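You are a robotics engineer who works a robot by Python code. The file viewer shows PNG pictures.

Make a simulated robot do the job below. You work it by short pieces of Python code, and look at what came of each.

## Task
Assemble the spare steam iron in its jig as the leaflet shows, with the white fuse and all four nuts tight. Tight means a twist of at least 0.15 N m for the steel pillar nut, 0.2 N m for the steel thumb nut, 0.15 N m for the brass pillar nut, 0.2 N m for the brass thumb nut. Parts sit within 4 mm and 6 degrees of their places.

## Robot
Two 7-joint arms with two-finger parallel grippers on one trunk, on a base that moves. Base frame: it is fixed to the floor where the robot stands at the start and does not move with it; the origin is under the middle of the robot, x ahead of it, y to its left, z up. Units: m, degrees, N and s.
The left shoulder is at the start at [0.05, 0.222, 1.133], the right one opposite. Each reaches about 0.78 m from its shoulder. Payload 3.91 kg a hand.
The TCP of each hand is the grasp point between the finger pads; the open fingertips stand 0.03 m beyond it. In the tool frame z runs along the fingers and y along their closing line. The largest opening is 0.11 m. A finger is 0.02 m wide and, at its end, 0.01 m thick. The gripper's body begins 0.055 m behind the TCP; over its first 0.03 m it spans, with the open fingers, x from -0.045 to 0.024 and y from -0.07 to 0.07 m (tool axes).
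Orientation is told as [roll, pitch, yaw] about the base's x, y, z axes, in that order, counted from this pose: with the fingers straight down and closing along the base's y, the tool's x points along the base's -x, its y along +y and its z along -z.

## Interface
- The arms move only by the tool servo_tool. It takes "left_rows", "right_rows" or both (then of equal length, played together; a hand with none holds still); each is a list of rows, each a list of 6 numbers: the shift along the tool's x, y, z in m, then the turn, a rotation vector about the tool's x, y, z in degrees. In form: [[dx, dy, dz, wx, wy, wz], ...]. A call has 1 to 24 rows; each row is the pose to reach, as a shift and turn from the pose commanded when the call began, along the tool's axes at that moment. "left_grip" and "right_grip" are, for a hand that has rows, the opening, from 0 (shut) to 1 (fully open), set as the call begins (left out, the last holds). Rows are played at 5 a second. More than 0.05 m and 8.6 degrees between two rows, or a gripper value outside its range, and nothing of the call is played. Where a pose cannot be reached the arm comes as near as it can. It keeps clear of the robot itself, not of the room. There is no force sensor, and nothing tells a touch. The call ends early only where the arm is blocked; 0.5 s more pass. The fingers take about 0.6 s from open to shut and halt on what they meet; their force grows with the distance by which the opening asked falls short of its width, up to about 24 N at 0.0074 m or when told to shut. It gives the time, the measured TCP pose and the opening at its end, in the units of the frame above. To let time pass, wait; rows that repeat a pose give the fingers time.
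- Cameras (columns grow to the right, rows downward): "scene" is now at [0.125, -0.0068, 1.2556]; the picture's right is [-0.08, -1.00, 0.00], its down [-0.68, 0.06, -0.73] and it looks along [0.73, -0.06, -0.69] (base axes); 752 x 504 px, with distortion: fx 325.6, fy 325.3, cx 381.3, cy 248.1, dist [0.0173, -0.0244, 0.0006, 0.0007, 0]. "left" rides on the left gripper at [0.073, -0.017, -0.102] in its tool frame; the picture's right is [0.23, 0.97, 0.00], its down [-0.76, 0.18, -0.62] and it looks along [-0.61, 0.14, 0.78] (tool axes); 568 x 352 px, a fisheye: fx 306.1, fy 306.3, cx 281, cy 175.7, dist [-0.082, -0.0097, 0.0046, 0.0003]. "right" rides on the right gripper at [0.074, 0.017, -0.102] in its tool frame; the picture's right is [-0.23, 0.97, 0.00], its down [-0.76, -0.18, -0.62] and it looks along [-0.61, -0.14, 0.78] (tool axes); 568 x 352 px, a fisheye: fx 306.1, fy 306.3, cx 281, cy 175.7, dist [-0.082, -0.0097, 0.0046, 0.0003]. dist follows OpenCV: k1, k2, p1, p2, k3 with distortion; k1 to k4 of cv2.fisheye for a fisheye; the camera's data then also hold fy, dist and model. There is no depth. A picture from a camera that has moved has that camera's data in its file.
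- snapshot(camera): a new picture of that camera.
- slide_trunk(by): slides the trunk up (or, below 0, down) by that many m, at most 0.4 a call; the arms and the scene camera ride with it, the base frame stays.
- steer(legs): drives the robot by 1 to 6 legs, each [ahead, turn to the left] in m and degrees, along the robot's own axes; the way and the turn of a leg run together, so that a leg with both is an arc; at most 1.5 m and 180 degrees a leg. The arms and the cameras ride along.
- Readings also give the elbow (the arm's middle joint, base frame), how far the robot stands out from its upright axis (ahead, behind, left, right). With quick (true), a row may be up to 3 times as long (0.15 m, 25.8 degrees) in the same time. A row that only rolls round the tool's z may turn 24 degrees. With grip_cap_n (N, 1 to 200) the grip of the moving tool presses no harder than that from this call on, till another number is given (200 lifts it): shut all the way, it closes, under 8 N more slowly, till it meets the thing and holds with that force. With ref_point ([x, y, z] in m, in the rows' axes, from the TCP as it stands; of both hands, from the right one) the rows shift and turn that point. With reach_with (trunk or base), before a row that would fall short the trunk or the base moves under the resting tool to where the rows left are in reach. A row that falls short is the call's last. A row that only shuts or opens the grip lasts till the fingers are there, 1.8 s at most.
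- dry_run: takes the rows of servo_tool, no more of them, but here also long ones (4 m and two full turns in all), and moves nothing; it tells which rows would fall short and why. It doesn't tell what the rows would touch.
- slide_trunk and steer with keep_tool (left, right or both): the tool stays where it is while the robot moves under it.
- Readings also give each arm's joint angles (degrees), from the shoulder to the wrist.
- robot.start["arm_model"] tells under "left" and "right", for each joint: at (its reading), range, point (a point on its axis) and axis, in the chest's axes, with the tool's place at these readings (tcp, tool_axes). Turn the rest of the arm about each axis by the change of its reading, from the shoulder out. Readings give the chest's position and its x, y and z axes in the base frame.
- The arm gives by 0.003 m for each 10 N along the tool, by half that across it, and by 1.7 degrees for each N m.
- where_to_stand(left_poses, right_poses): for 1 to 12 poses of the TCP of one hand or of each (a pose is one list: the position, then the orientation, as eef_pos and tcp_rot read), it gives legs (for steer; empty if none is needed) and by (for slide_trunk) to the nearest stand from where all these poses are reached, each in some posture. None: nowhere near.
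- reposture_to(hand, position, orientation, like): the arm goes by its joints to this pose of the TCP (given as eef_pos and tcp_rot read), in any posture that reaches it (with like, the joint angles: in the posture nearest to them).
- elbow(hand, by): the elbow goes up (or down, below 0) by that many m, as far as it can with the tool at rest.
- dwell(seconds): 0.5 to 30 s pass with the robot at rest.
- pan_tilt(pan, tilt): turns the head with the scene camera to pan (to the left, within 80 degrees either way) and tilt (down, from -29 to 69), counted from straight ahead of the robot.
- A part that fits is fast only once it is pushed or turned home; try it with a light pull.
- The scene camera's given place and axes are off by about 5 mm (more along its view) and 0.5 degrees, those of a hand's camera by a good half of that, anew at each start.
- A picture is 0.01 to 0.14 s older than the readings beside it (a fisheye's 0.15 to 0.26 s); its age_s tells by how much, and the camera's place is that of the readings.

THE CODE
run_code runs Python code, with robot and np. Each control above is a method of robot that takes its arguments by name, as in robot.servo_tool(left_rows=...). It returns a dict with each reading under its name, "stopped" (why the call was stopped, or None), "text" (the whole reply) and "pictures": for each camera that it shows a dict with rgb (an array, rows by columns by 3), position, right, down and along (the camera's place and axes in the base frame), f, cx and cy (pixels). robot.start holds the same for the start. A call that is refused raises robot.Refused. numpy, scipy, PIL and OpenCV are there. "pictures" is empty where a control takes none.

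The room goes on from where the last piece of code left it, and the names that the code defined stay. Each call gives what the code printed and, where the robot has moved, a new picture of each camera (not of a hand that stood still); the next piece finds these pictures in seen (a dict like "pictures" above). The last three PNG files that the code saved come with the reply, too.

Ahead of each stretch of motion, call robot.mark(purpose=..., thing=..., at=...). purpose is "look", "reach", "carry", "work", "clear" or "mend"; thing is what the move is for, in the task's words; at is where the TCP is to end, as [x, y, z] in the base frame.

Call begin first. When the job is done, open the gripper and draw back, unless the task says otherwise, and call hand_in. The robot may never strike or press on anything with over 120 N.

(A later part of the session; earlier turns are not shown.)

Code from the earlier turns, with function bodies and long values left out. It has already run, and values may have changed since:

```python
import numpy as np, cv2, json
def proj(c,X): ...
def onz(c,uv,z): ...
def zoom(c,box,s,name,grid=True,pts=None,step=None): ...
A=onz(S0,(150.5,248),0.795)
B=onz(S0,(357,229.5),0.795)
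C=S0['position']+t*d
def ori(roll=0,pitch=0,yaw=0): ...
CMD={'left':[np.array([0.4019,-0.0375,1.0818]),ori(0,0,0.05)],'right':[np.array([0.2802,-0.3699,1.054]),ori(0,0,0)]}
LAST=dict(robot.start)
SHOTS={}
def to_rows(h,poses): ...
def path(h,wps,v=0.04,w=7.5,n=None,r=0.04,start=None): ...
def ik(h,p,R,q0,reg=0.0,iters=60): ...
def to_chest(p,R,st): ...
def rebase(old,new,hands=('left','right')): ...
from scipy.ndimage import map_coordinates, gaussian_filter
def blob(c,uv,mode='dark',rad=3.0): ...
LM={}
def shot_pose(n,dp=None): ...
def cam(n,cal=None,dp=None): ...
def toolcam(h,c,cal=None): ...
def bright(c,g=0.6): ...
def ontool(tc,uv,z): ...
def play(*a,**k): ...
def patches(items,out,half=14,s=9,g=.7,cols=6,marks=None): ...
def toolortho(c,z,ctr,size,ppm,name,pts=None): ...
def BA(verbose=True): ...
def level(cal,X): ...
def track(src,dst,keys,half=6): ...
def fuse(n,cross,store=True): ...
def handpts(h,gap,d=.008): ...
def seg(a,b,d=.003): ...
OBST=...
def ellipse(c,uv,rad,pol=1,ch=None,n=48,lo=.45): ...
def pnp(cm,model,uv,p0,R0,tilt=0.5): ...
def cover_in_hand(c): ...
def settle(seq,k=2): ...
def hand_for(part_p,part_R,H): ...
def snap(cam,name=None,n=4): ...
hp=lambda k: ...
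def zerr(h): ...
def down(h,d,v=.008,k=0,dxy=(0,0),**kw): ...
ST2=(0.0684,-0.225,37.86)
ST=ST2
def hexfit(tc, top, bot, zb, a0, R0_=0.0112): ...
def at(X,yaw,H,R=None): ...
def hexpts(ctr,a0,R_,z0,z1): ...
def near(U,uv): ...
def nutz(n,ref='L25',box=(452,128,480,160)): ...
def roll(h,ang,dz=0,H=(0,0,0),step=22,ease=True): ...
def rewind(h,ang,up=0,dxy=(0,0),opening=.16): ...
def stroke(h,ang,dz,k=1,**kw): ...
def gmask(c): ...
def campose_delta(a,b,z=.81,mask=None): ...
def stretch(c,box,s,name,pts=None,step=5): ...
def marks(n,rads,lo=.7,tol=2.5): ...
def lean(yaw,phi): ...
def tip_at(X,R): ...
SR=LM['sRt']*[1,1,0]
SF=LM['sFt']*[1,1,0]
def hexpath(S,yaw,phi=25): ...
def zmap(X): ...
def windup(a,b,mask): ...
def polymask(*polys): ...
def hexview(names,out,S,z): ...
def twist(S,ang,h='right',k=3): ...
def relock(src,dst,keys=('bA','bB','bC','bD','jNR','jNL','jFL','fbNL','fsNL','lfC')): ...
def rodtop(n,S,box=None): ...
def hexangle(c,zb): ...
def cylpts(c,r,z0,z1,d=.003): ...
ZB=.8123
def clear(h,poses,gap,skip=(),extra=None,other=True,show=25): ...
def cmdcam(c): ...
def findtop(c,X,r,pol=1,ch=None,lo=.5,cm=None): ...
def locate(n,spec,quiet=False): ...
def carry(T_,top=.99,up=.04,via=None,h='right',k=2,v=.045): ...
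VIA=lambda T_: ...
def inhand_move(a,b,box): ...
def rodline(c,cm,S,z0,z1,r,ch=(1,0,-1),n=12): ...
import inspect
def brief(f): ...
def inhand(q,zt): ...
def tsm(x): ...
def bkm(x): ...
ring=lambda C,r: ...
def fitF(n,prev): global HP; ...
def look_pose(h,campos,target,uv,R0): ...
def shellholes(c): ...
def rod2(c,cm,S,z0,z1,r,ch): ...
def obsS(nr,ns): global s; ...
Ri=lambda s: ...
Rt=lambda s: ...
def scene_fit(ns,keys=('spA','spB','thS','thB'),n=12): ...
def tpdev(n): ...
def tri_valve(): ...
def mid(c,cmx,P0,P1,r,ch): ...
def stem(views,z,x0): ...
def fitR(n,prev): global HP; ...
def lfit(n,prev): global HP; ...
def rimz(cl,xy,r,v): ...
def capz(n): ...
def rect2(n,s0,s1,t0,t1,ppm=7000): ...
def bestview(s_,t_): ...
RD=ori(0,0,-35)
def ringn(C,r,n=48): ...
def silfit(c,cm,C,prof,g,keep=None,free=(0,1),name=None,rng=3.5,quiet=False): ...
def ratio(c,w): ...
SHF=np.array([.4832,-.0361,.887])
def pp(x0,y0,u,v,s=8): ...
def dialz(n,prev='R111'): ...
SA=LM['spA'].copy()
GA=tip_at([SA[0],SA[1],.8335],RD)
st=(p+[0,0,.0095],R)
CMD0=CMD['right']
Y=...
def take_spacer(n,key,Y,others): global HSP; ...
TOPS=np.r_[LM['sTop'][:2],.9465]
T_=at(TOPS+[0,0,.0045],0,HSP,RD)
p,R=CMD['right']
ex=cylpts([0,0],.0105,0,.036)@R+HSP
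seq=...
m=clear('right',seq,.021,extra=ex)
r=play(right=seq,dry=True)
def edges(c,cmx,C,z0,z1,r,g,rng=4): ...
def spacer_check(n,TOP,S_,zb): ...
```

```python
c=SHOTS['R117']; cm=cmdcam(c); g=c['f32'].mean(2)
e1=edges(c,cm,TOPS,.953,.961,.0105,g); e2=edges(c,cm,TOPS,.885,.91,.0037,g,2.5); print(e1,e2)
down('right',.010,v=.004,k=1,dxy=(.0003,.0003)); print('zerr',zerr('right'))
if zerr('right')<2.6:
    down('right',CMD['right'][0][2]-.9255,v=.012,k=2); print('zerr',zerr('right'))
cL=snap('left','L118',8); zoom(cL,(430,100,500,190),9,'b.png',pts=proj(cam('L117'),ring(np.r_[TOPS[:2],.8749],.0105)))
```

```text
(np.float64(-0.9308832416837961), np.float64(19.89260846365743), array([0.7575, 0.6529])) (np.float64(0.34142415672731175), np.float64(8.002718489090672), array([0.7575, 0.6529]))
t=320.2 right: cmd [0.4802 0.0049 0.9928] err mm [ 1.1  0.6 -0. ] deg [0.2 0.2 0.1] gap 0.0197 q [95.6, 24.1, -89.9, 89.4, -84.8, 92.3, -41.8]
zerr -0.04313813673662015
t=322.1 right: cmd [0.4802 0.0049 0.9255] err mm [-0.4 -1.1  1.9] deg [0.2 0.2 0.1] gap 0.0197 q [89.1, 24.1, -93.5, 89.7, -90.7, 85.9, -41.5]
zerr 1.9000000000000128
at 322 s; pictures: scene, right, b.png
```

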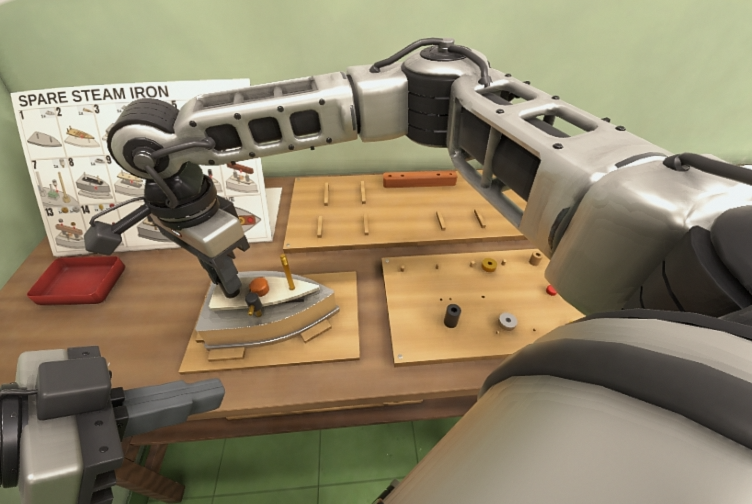

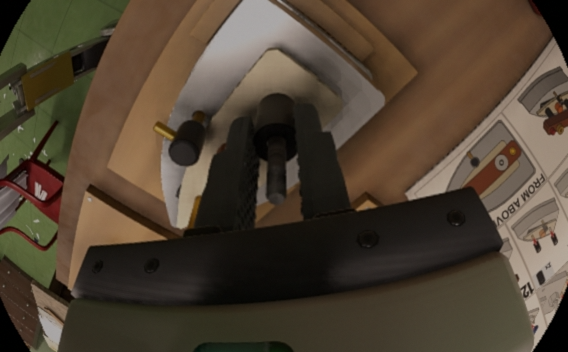

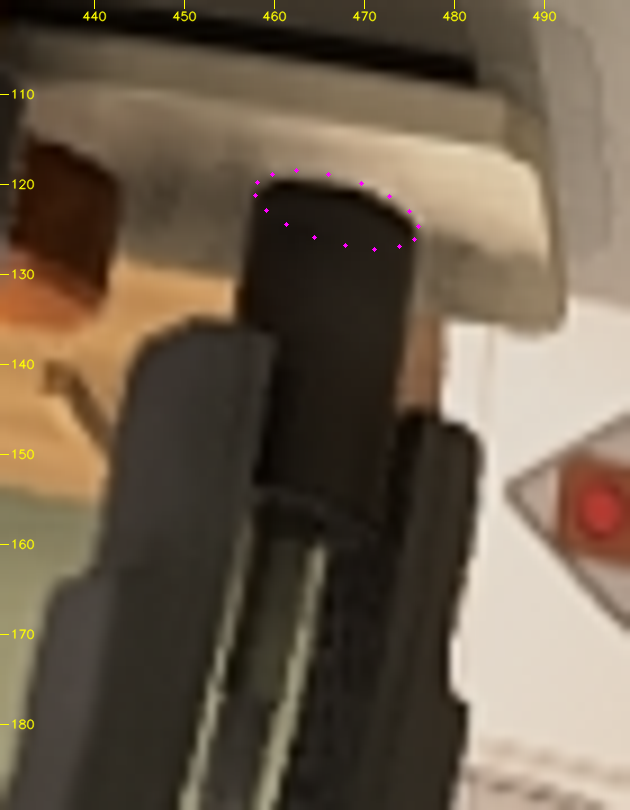

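```python
OBST['spAin']=cylpts(TOPS,.0105,.875,.911)
SB=LM['spB'].copy(); GB=tip_at([SB[0]+.0012,SB[1],.8335],RD)
p,R=CMD['right']; st=(p,R)
seq=settle(path('right',[(p+[0,0,.06],R),([.481,-.02,1.003],R),([.47,-.19,.995],R),([.461,-.315,.945],R),(GB[0]+[0,0,.04],R),GB],v=.042,r=.02),2)
m=clear('right',seq,.033,skip=('spAin','plate','iron','spB')); r=play(right=seq,dry=True)
if m>=4 and 'every row' in r['text']:
    robot.mark(purpose='clear',thing='first black spacer',at=st[0].tolist())
    play(right=[st,st],rg=.3)
    robot.mark(purpose='reach',thing='second black spacer',at=GB[0].tolist())
    play(right=seq)
    c=snap('right','R119',8); cm=cmdcam(c); Y,q=findtop(c,SB,.0045,lo=.7)
    c=snap('left','L119',12); zoom(c,(365,95,495,200),8,'b.png',pts=proj(cam('L117'),np.vstack([ring(np.r_[TOPS[:2],.8749],.0105),np.r_[SF[:2],.9465]])))
    if np.linalg.norm(Y-SB)<.004:
        LM['spB']=SB+[.0012,0,0]; qS=take_spacer('R120','spB',Y,{'thS':(.0033,1)}); LM['spB']=SB
```

```text
clearance mm,row {'pillarS': (12, 0), 'pillarB': (23, 4), 'valvein': (16, 0), 'dialin': (11, 0)}
15 rows; every row is in reach
t=322.9 right: cmd [0.4802 0.0049 0.9255] err mm [-0.5 -1.1  1.8] deg [0.2 0.2 0.1] gap 0.0336 q [89.1, 24.1, -93.5, 89.8, -90.7, 85.9, -41.5]
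t=326.0 right: cmd [ 0.4602 -0.3261  0.8635] err mm [-0.2  0.4  0.2] deg [0.2 0.2 0.1] gap 0.0336 q [76.0, 92.6, -99.0, 140.5, -107.6, 75.0, -57.2]
seen [273.5 143.4] off mm [ 0.74 -0.93  0.  ]
t=326.7 right: cmd [ 0.4597 -0.327   0.8635] err mm [-0.1  0.1 -1.1] deg [0.2 0.2 0.1] gap 0.0202 q [75.9, 92.9, -99.1, 140.5, -107.7, 74.8, -57.4]
[('thS', [-0.9, 0.2])]
R120 dp [ 0.36  0.28 -0.18  0.02 -0.01  0.02] res [ 0.3 -0.1]
fit [-0.17  0.28  0.    0.    0.  ] n 15 mad 0.08
[275.2436 143.5073] HSP [-0.0837 -0.1598 50.5786] base - top [-0.1744  0.2796]
at 327 s; pictures: scene, right, b.png
```

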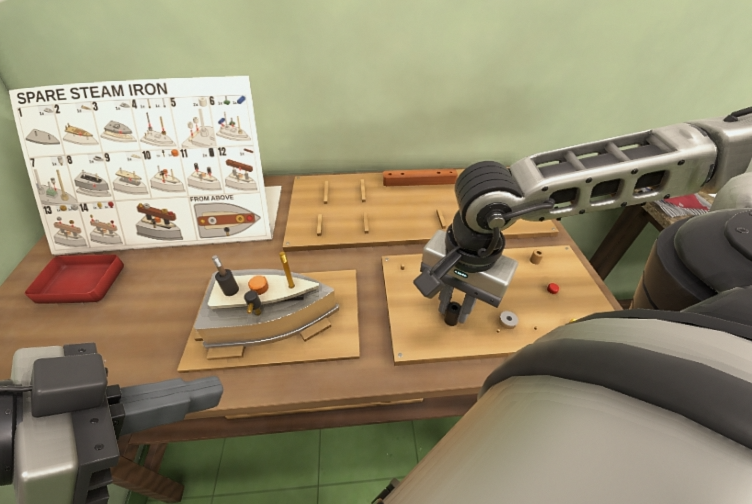

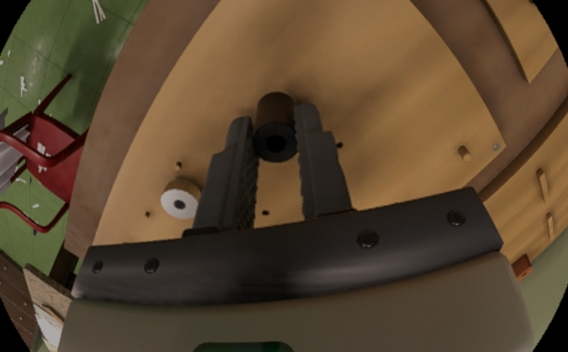

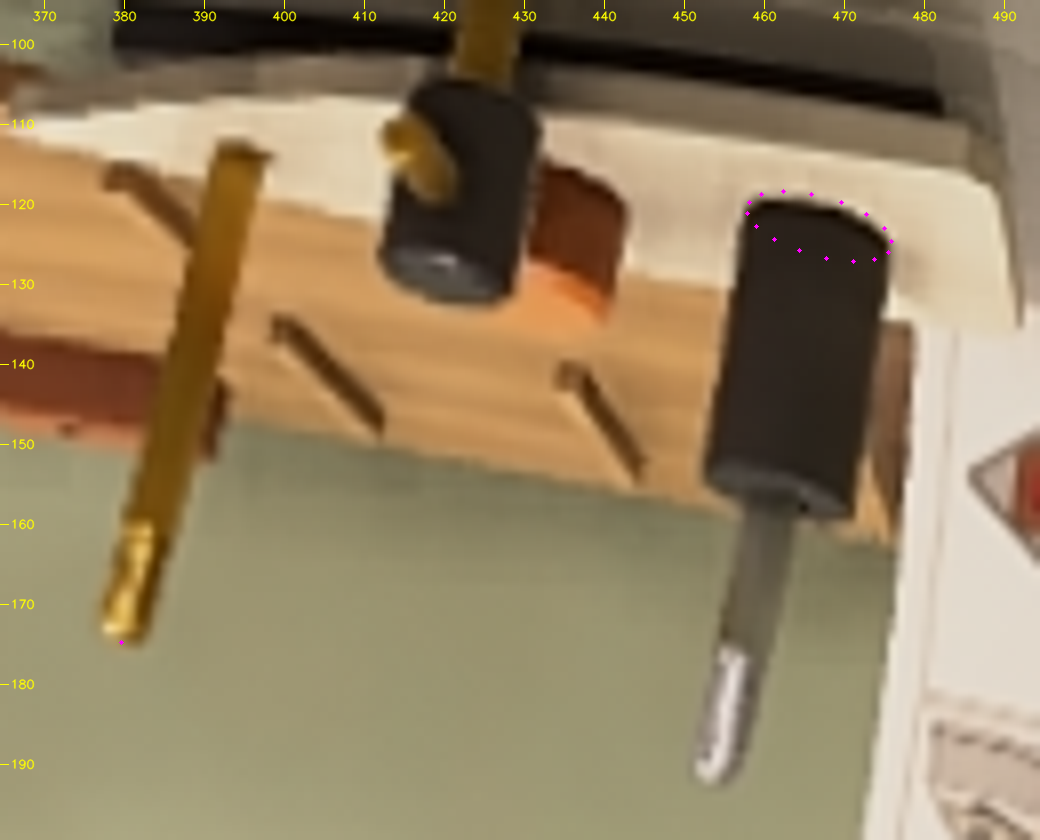

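```python
OBST.pop('spB',None)
tc=toolcam('right',SHOTS['R120']); X=ontool(tc,qS,.0511-.0357); HSP=np.r_[np.ravel(X)[:2],.0511]; print(HSP)
TOPB=np.array([.4854,-.0829,.9465])
T_=at(TOPB+[0,0,.0045],0,HSP,RD)
p,R=CMD['right']; ex=cylpts([0,0],.0105,0,.036)@R+HSP
seq=settle(path('right',[(p+[0,0,.06],R),([.473,-.24,1.0],R),([.483,-.12,1.03],R),(np.r_[T_[0][:2],1.023],R),T_],v=.042,r=.02),3)
m=clear('right',seq,.021,extra=ex); r=play(right=seq,dry=True); print(T_[0])
if m>=4 and 'every row' in r['text']:
    robot.mark(purpose='carry',thing='second black spacer',at=(T_[0]-[0,0,.076]).tolist())
    play(right=seq); spacer_check(121,TOPB,SF,.951)
    c=SHOTS['R121']; cm=cmdcam(c); g=c['f32'].mean(2)
    print('right',edges(c,cm,TOPB,.953,.961,.0105,g),edges(c,cm,TOPB,.885,.91,.0036,c['f32'][...,2],2.5))
```

```text
[-0.0003 -0.0002  0.0511]
clearance mm,row {'pillarB': (9, 9)}
13 rows; every row is in reach
[ 0.4853 -0.0825  1.0021]
t=329.4 right: cmd [ 0.4853 -0.0825  1.0021] err mm [ 1.4 -1.4  0.9] deg [0.3 0.2 0.1] gap 0.0202 q [97.1, 41.0, -88.9, 107.8, -83.1, 93.6, -40.1]
lost spA 0.16
lost spB 0.71
L121 dp [-0.32  0.18 -0.43  0.09  0.03  0.07] res [ 0.7  0.2  0.4  0.1  0.7 -0.2  0.  -1.4  0.1  0.6 -0.9 -0.7 -0.   0.1 -0.4  0.8]
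lost jNL 0.95
lost bB 0.75
lost bD 0.92
S121 dp [ 0.06  0.01 -0.06  0.   -0.01 -0.02] res [-0.   0.  -0.1 -0.1 -0.1  0.1  0.2 -0.1  0.2 -0.1 -0.2  0.1]
left spacer [-0.94 21.29] pillar [-0.32  7.23] dir [0.41 0.91]
scene spacer [-2.01 23.26] pillar [-0.28  7.05] dir [-0.36  0.93]
right (np.float64(-0.625242757813242), np.float64(20.63617779538727), array([0.7616, 0.648 ])) (np.float64(0.44076527936884824), np.float64(7.174252044322153), array([0.7616, 0.648 ]))
at 329 s; pictures: scene, right, b.png, c.png, a.png
```

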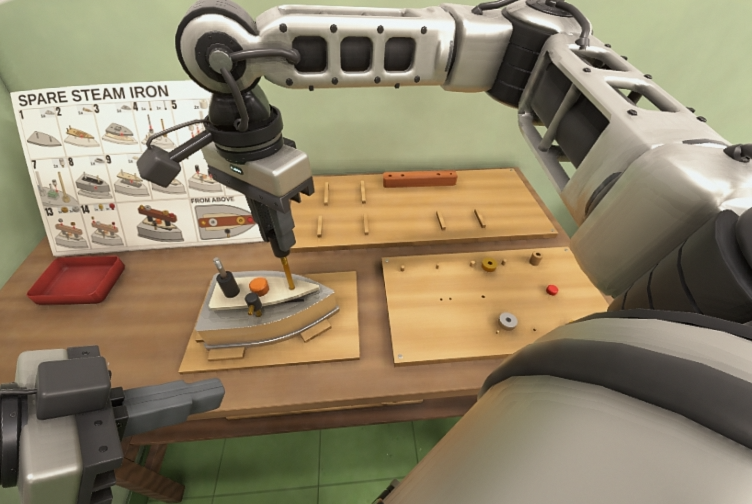

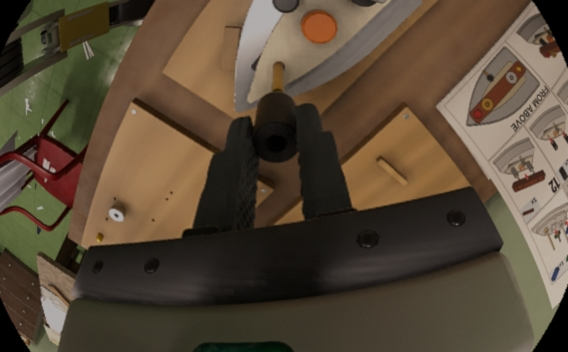

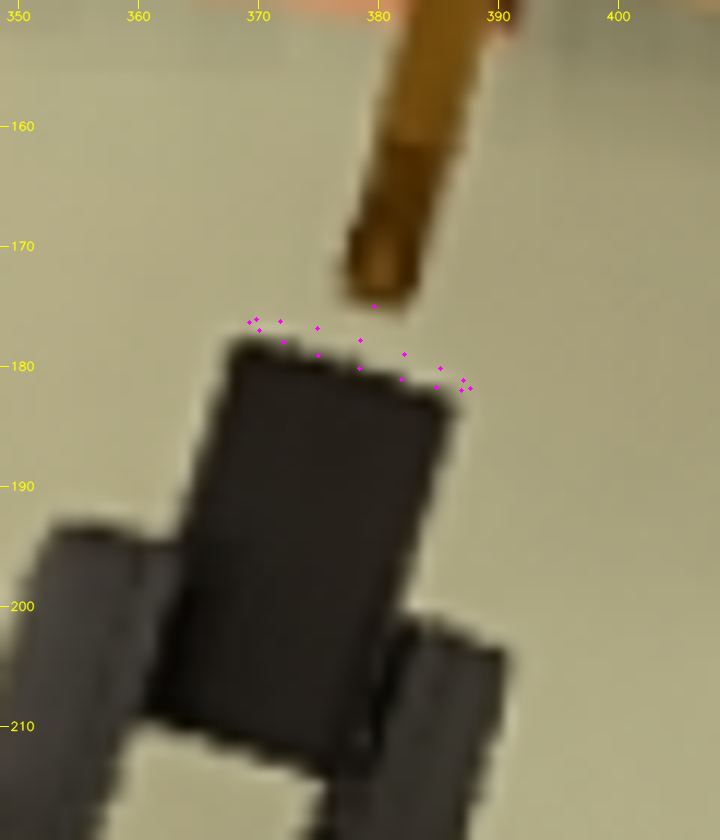

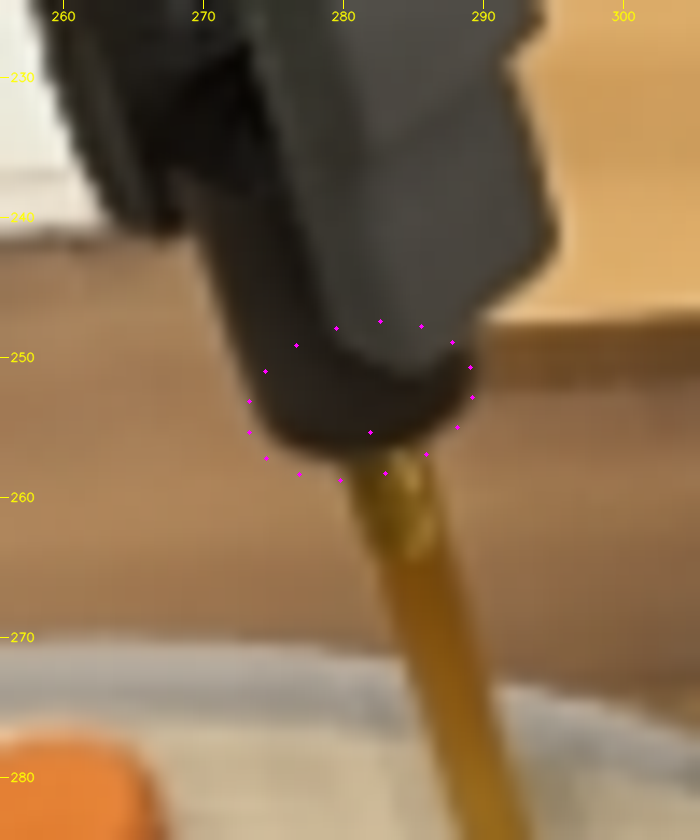

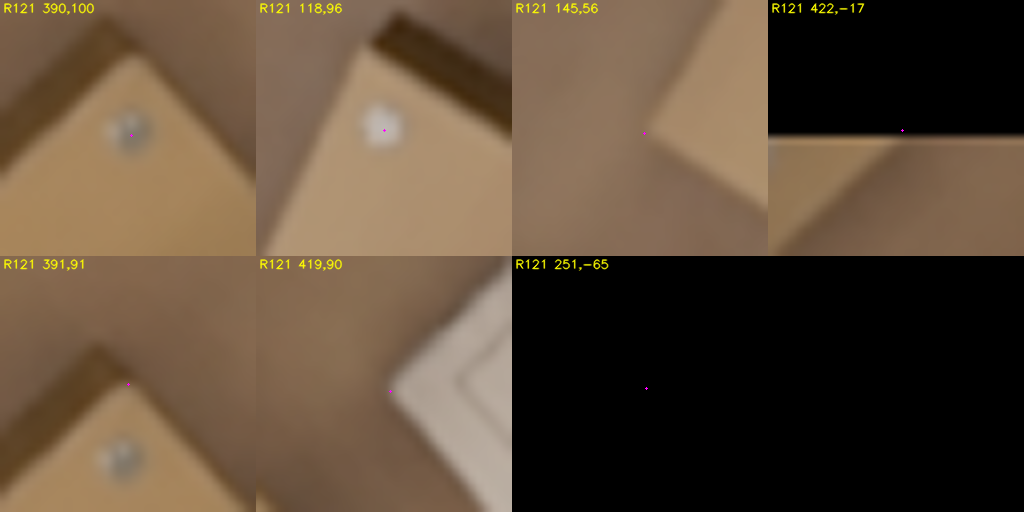

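```python
down('right',.011,v=.004,k=1,dxy=(.0003,.0006)); print('zerr',zerr('right'))
if zerr('right')<2.6:
    down('right',CMD['right'][0][2]-.9248,v=.012,k=2); print('zerr',zerr('right'))
cL=snap('left','L122',8); zoom(cL,(365,95,495,200),8,'b.png',pts=proj(cam('L121'),ring(np.r_[TOPB[:2],.8757],.0105)))
```

```text
t=330.5 right: cmd [ 0.4856 -0.0819  0.9911] err mm [ 0.1 -0.1  1.3] deg [0.1 0.2 0.1] gap 0.0202 q [95.9, 40.7, -89.6, 107.8, -84.4, 92.6, -40.1]
zerr 1.2999999999999678
t=332.4 right: cmd [ 0.4856 -0.0819  0.9248] err mm [0.9 0.6 1.8] deg [0.3 0.2 0.1] gap 0.0192 q [88.7, 40.8, -93.5, 108.1, -92.2, 86.0, -39.8]
zerr 1.8000000000000238
at 332 s; pictures: scene, right, b.png
```

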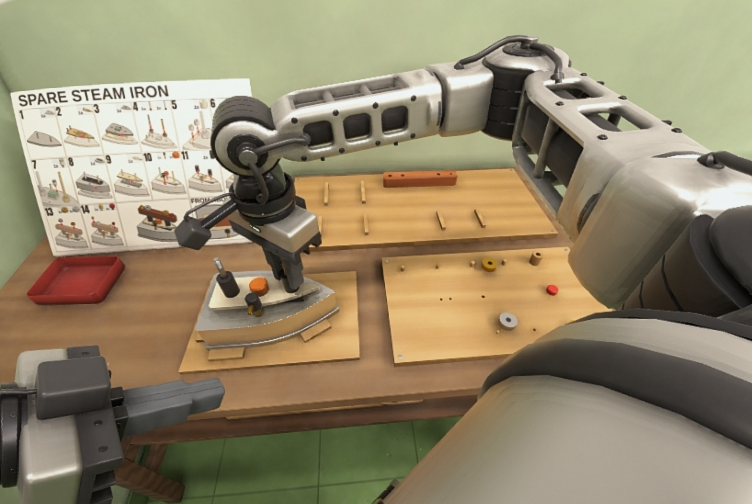

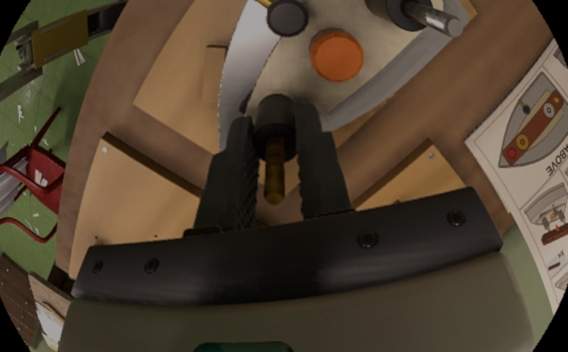

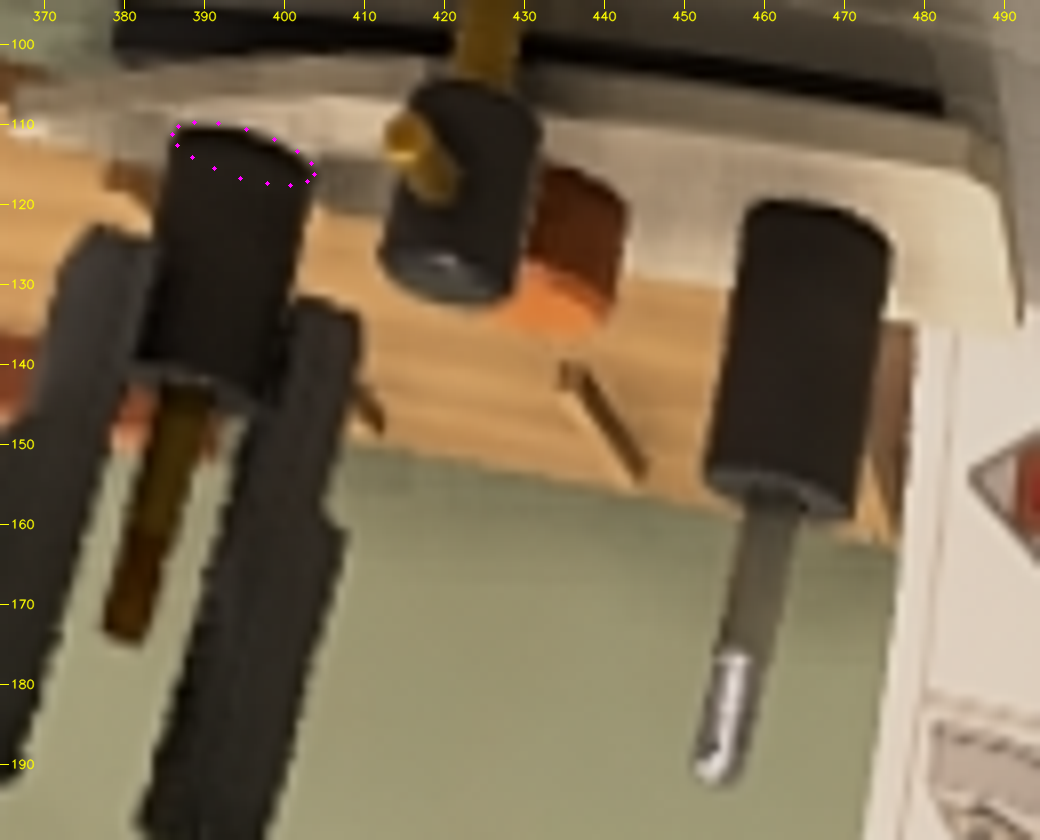

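```python
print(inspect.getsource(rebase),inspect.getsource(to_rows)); print(ST,ST2, LAST['chest position'],LAST['chest axes'])
c=SHOTS['R87']; cm=cmdcam(c); P_=[[x,y,0] for x in(.9,1.0,1.1,1.2) for y in np.arange(-1.6,-.5,.04)]
zoom(bright(c,.5),(0,0,260,260),4,'a.png',pts=proj(cm,np.array(P_)))
for hd in(56,58,60):
    stn=(.0684-.0012,-.225+.0007,hd,1.1339)
    for nm,X,R_ in(('pick',[.852,-.324,.848],ori(0,0,-87.5)),('hover',[.852,-.324,.90],ori(0,0,-87.5)),('over',[.483,-.04,1.01],ori(0,0,93)),('place',[.483,-.04,.948],ori(0,0,93))):
        q,e,pts=ik('right',*to_chest(X,R_,stn),[80,60,-90,70,-85,85,0],reg=.05,iters=150); print(hd,nm,np.round(q),round(e,4))
    q,e,pts=ik('left',*to_chest(*CMD['left'],stn),LAST['left_joint angles'],reg=.05,iters=150); print(hd,'left',np.round(q),round(e,4))
```

```text
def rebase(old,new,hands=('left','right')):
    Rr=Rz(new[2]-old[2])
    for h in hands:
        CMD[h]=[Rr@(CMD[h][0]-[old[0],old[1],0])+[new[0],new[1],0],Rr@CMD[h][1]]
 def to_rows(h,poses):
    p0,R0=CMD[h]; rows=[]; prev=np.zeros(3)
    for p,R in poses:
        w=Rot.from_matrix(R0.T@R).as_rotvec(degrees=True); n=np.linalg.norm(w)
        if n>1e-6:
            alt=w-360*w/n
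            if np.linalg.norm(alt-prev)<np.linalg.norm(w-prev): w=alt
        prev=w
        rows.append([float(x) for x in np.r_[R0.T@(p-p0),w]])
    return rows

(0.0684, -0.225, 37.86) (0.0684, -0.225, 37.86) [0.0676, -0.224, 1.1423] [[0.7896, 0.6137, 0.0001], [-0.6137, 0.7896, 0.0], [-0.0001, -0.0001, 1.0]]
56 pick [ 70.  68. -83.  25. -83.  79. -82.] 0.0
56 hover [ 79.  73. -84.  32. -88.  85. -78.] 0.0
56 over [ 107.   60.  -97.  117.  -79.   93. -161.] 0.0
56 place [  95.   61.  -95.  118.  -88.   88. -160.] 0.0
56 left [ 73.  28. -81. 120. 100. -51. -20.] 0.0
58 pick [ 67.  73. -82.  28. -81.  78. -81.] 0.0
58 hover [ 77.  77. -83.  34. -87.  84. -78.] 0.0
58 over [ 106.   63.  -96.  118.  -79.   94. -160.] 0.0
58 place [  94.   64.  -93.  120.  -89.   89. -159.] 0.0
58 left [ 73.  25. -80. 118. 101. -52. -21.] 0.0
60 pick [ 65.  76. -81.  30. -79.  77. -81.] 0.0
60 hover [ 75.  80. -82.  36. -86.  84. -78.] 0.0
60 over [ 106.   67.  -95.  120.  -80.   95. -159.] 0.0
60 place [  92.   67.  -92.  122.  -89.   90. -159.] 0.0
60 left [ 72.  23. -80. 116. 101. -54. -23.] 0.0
at 332 s; pictures: a.png
```

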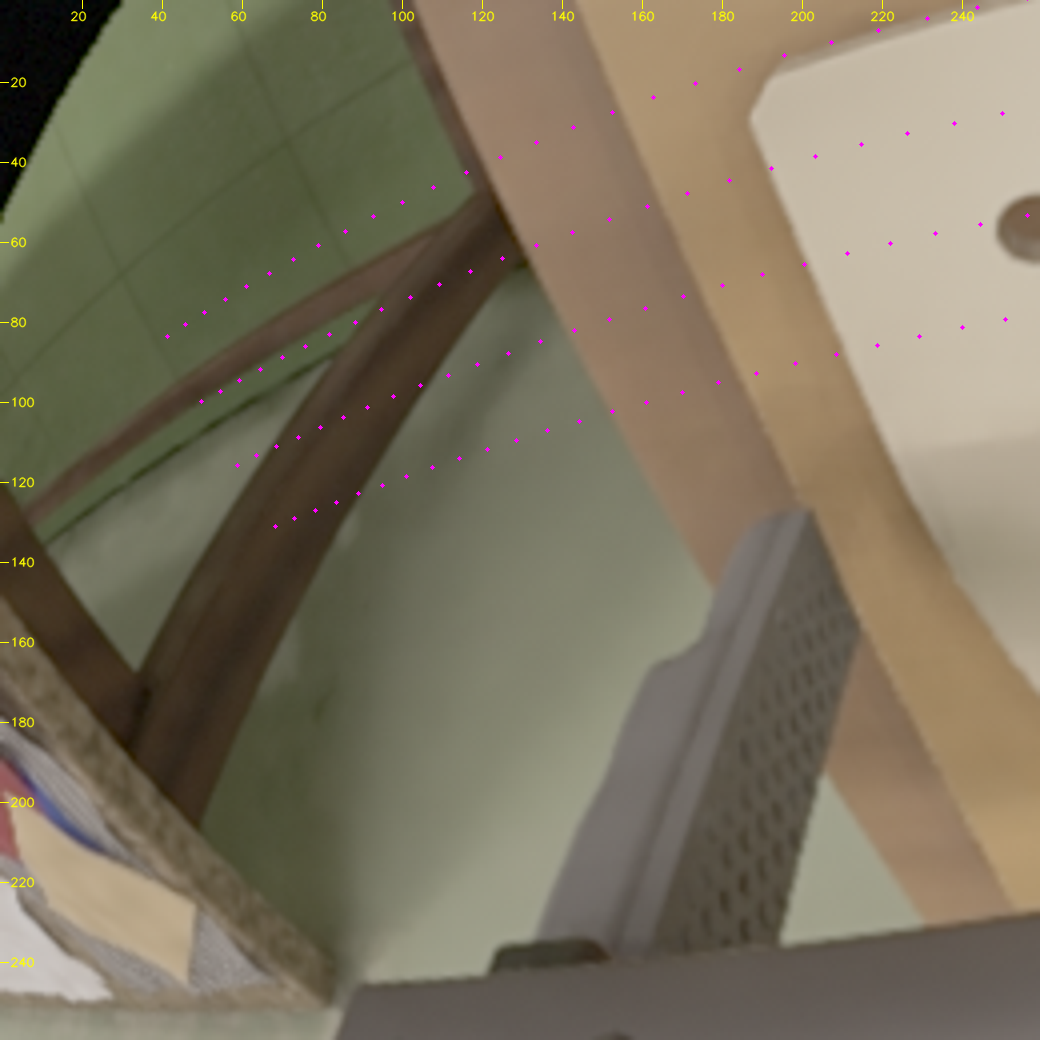

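```python
import inspect
s=snap('scene','S130',4); 
from PIL import Image
Image.fromarray(np.clip(s['rgb'],0,255).astype(np.uint8)).resize((1504,1008)).save('/tmp/s130.png')
import os; print([f for f in os.listdir('/tmp') if f.endswith('.png')][:200]); print(os.getcwd(), [f for f in os.listdir('.') if f.endswith('.png')][:200])
```

```text
['s130.png']
/workdir/runs/start0 ['t.png', 'S3.png', 'S90.png', 'R58.png', 'a.png', 'R68.png', 'c.png', 'R3.png', 'd.png', 'e.png', 'S1.png', 'L0.png', 'R59.png', 'b.png']
at 332 s; pictures: s130.png
```

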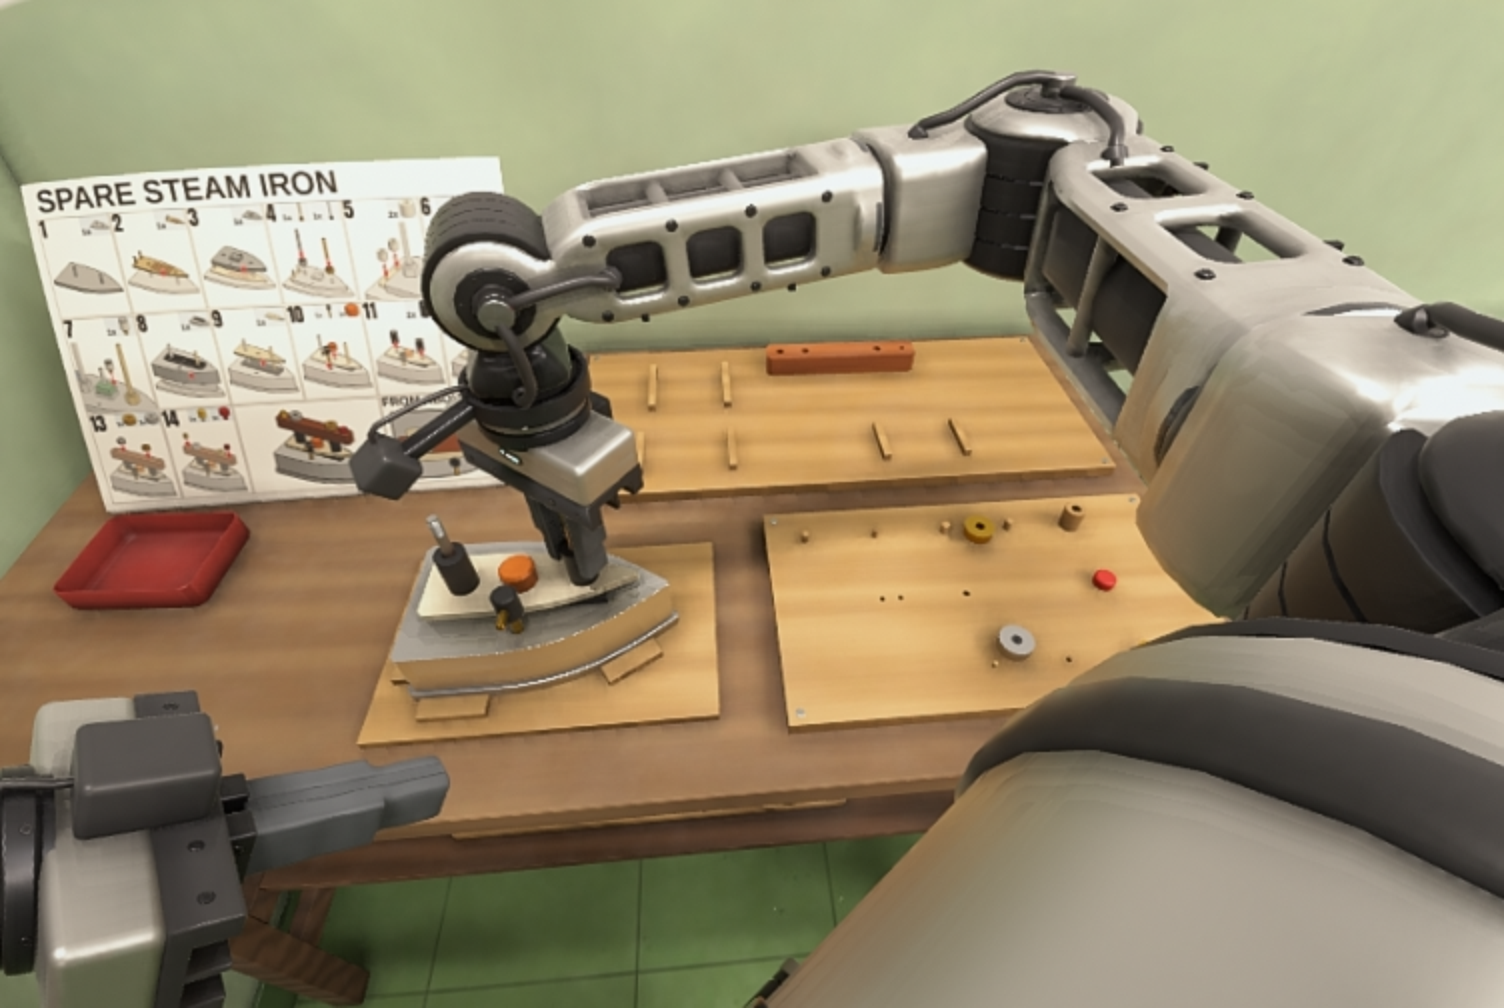

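```python
print(list(SHOTS.keys())[:80]); 
print(A,B,C)
best=[]
for n in SHOTS:
    try:
        c=cam(n)
        P=[A+s*(B-A)+t*(C-A) for s,t in[(0.05,.05),(.3,.05),(.05,.3),(.3,.3)]]
        uv=proj(c,P); h,w=c['rgb'].shape[:2]
        if (uv[:,0]>0).all() and (uv[:,0]<w).all() and (uv[:,1]>0).all() and (uv[:,1]<h).all() and ((np.array(P)-c['position'])@c['along']>0).all():
            best.append((round(np.linalg.norm(uv[0]-uv[1])*np.linalg.norm(uv[0]-uv[2])),n))
    except Exception as e: pass
print(sorted(best)[::-1][:10])
best=[]
for n in SHOTS:
    try:
        c=cam(n)
        P=[A+s*(B-A)+t*(C-A) for s,t in[(0.4,.05),(.95,.05),(.4,.3),(.95,.3)]]
        uv=proj(c,P); h,w=c['rgb'].shape[:2]
        if (uv[:,0]>0).all() and (uv[:,0]<w).all() and (uv[:,1]>0).all() and (uv[:,1]<h).all() and ((np.array(P)-c['position'])@c['along']>0).all():
            best.append((round(np.linalg.norm(uv[0]-uv[1])*np.linalg.norm(uv[0]-uv[2])),n))
    except Exception as e: pass
print(sorted(best)[::-1][:10])
```

```text
['leaf1', 'S1', 'Sdown', 'L2', 'S2', 'L3', 'S3', 'R3', 'L4', 'S4', 'R4', 'S0', 'L0', 'R0', 'R5', 'S5', 'R6', 'R7', 'S7', 'L7', 'R8', 'R9', 'R10', 'L10', 'S10', 'R11', 'L11', 'R12', 'L12', 'R13', 'L13', 'R14', 'L14', 'S14', 'R15', 'R16', 'R17', 'L17', 'R18', 'L18', 'L19', 'S19', 'R20', 'L20', 'S20', 'R21', 'R22', 'R23', 'R24', 'L24', 'L25', 'L26', 'L27', 'R27', 'L280', 'R280', 'L281', 'R281', 'L282', 'R282', 'L29', 'R29', 'R30', 'L30', 'R31', 'L31', 'R32', 'L32', 'R33', 'R34', 'R35', 'R36', 'L36', 'S36', 'R37', 'R38', 'R39', 'L39', 'L40', 'L41']
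[0.6518 0.4285 0.795 ] [0.6767 0.0023 0.795 ] [0.8035 0.4374 1.0608]
[(2223, 'S20'), (2222, 'S36'), (2213, 'S96'), (2208, 'S101'), (2203, 'S111'), (2201, 'S90'), (2199, 'S82'), (2199, 'S110'), (2198, 'S84'), (2197, 'S81')]
[(10797, 'L79'), (10533, 'L78'), (10356, 'L80'), (9034, 'R12'), (8931, 'R11'), (8684, 'R117'), (8086, 'R108'), (8084, 'R107'), (8010, 'R105'), (8004, 'R104')]
at 332 s; pictures: none, as the robot has not moved
```

```python
ims=[]
for n in ['L79','L3','L2','L4','S3','leaf1']:
    try:
        a=rect2(n,0,1,0,.72,ppm=2600); ims.append(a); print(n,a.shape)
    except Exception as e: print(n,e)
Image.fromarray(np.vstack(ims[:2])).save('a.png'); Image.fromarray(np.vstack(ims[2:4])).save('b.png'); Image.fromarray(np.vstack(ims[4:6])).save('c.png')
```

```text
L79 (572, 1110, 3)
L3 (572, 1110, 3)
L2 (572, 1110, 3)
L4 (572, 1110, 3)
S3 (572, 1110, 3)
leaf1 (572, 1110, 3)
at 332 s; pictures: a.png, b.png, c.png
```

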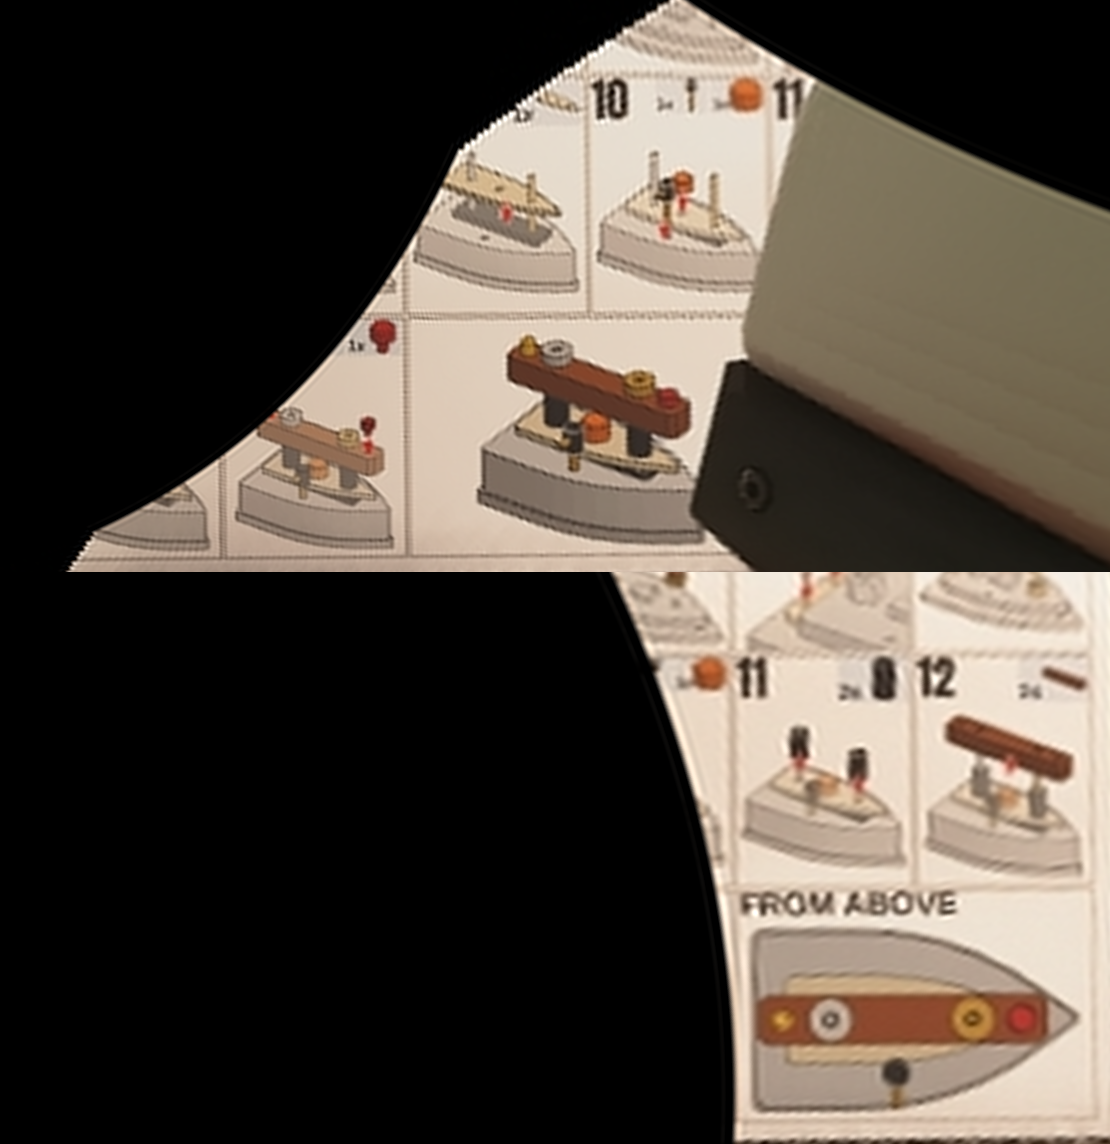

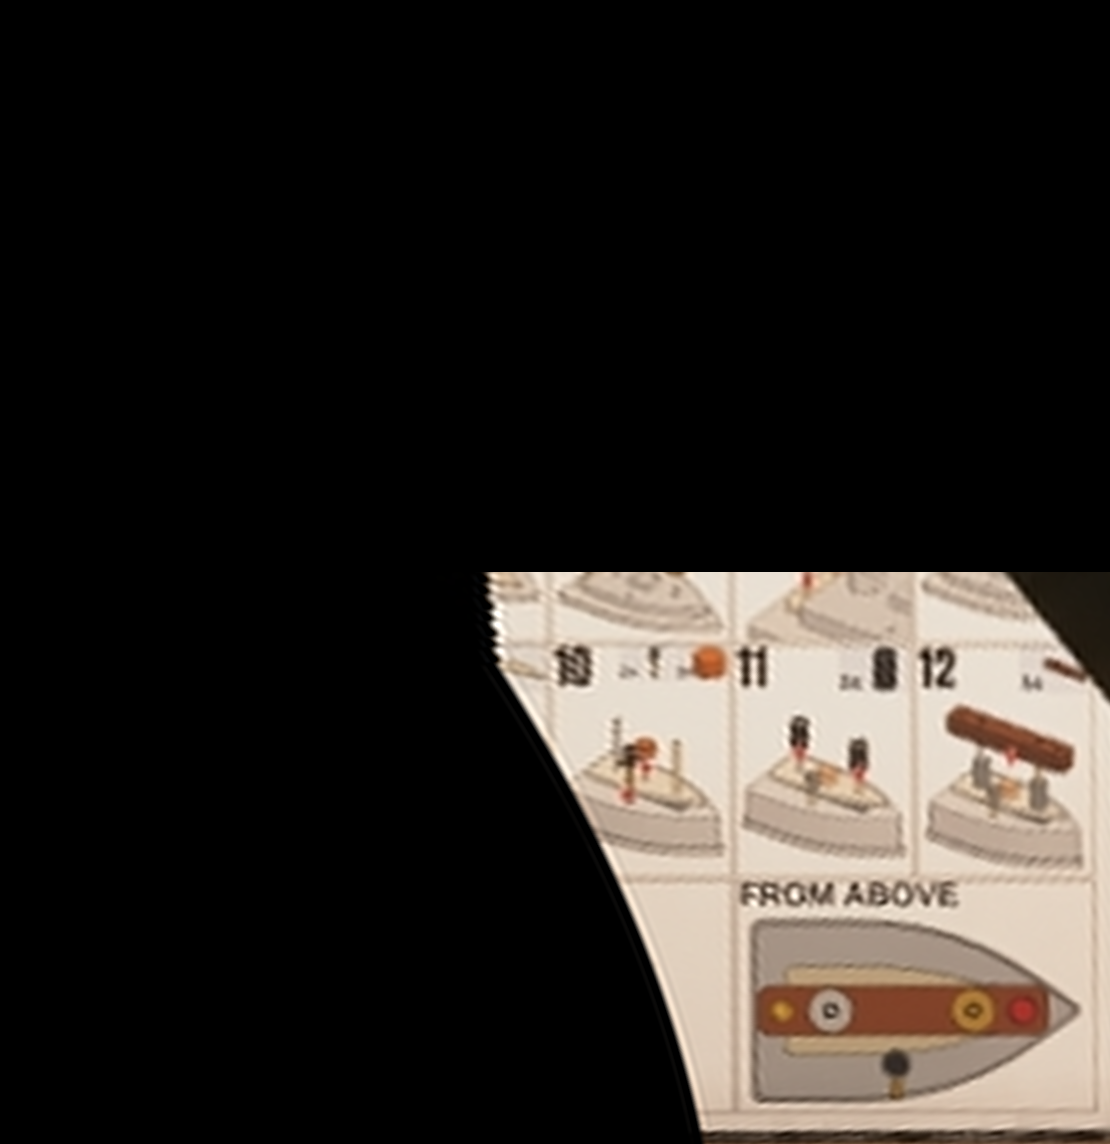

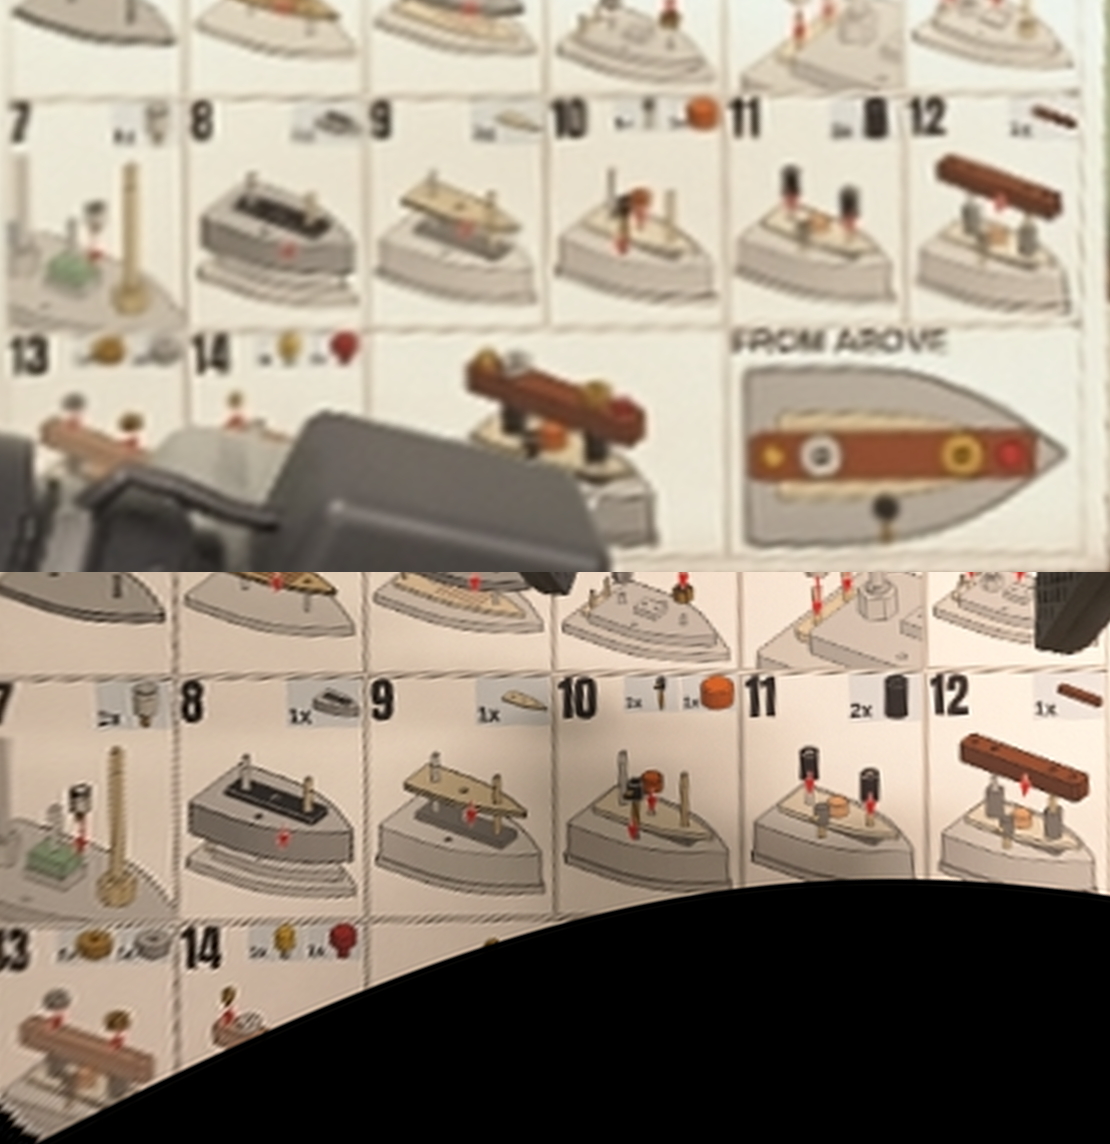

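```python
p0,R0=CMD['right']
RH=ori(0,0,-87.7)
HC=(LM['h1']+LM['h2'])/2; print(HC)
for xh in (0.78,0.80,0.82):
    seq=path('right',[(p0+[0,0,.08],R0),((0.56,-0.125,1.005),ori(0,0,-45)),((xh,-0.31,0.95),RH)],v=.045,w=7.5,r=.03)
    r=play(right=seq,dry=True)
OBST['spBin']=cylpts(np.array([TOPB[0],TOPB[1],.8757]),.0095,.036) if False else OBST.get('spBin')
print(OBST.keys())
```

```text
[ 0.8523 -0.3243  0.8358]
12 rows; every row is in reach
13 rows; every row is in reach
13 rows; every row is in reach
dict_keys(['leaflet', 'pillarS', 'pillarB', 'red', 'lamp', 'thS', 'thB', 'bfuse', 'iron', 'plate', 'holder', 'valvein', 'dialin', 'spAin', 'spBin'])
at 332 s; pictures: scene
```

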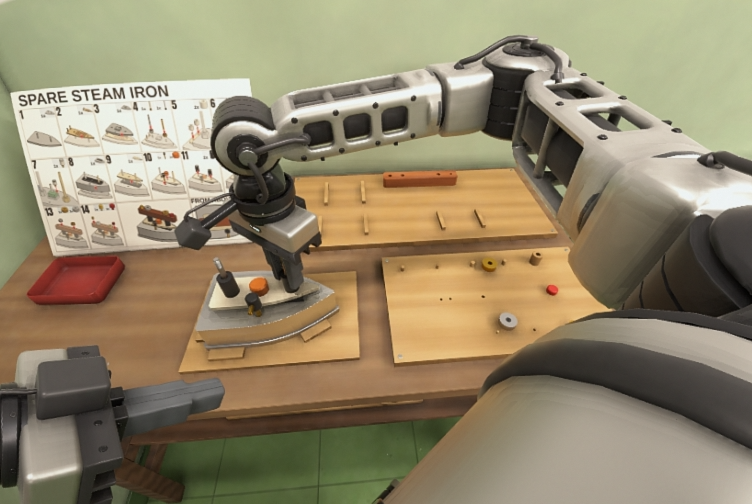

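```python
OBST['spBin']=cylpts(TOPB,.0095,.8757,.9115)
for z in (0.90,0.86,0.848):
    seq=path('right',[(p0+[0,0,.08],R0),((0.56,-0.125,1.005),ori(0,0,-45)),((0.80,-0.31,0.95),RH),((0.852,-0.324,0.92),RH),((0.852,-0.324,z),RH)],v=.045,w=7.5,r=.03)
    r=play(right=seq,dry=True)
print(robot.where_to_stand(right_poses=[[0.852,-0.324,0.848,0,0,-87.7],[0.483,-0.04,0.95,0,0,93]])['text'][:600])
print(LAST['right_joint_angles'] if 'right_joint_angles' in LAST else [k for k in LAST])
```

```text
14 rows; right hand would fall short: row 13, 14 (row 13: the arm is stretched; short by 0.031 m and 0.0 degrees; no clear posture reaches the last pose from here; it does with the base 0.1 m ahead and 0.0 to the left; it does with the tool turned by [1.0, -30.0, 0.0] degrees about the base axes; with reach_with the robot looks for a place from which the rows are in reach)
15 rows; right hand would fall short: row 13, 14, 15 (row 13: joint 4 at its end (1 is at the shoulder); short by 0.029 m and 0.0 degrees; no clear posture reaches the last pose from here; it does with the base 0.1 m ahead and 0.0 to the left; it does with the tool turned by [1.0, -30.0, 0.0] degrees about the base axes; with reach_with the robot looks for a place from which the rows are in reach)
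15 rows; right hand would fall short: row 13, 14, 15 (row 13: the arm is stretched; short by 0.039 m and 0.0 degrees; no clear posture reaches the last pose from here; it does with the base 0.1 m ahead and 0.0 to the left; it does with the tool turned by [1.0, -30.0, 0.0] degrees about the base axes; with reach_with the robot looks for a place from which the rows are in reach)
legs: [[0.075, 0.0], [0.0, 15.0]]
by: -0.1
['stopped', 'text', 'time', 'left_eef_pos', 'left_tcp_rot', 'left_finger_gap', 'left_joint angles', 'left_elbow', 'right_eef_pos', 'right_tcp_rot', 'right_finger_gap', 'right_joint angles', 'right_elbow', "right joints allow a turn about the tool's z of", 'trunk travel left (down, up)', 'robot x, y, heading', 'stands out', 'chest position', 'chest axes', 'head pan, tilt', 'pictures']
at 332 s; pictures: scene
```

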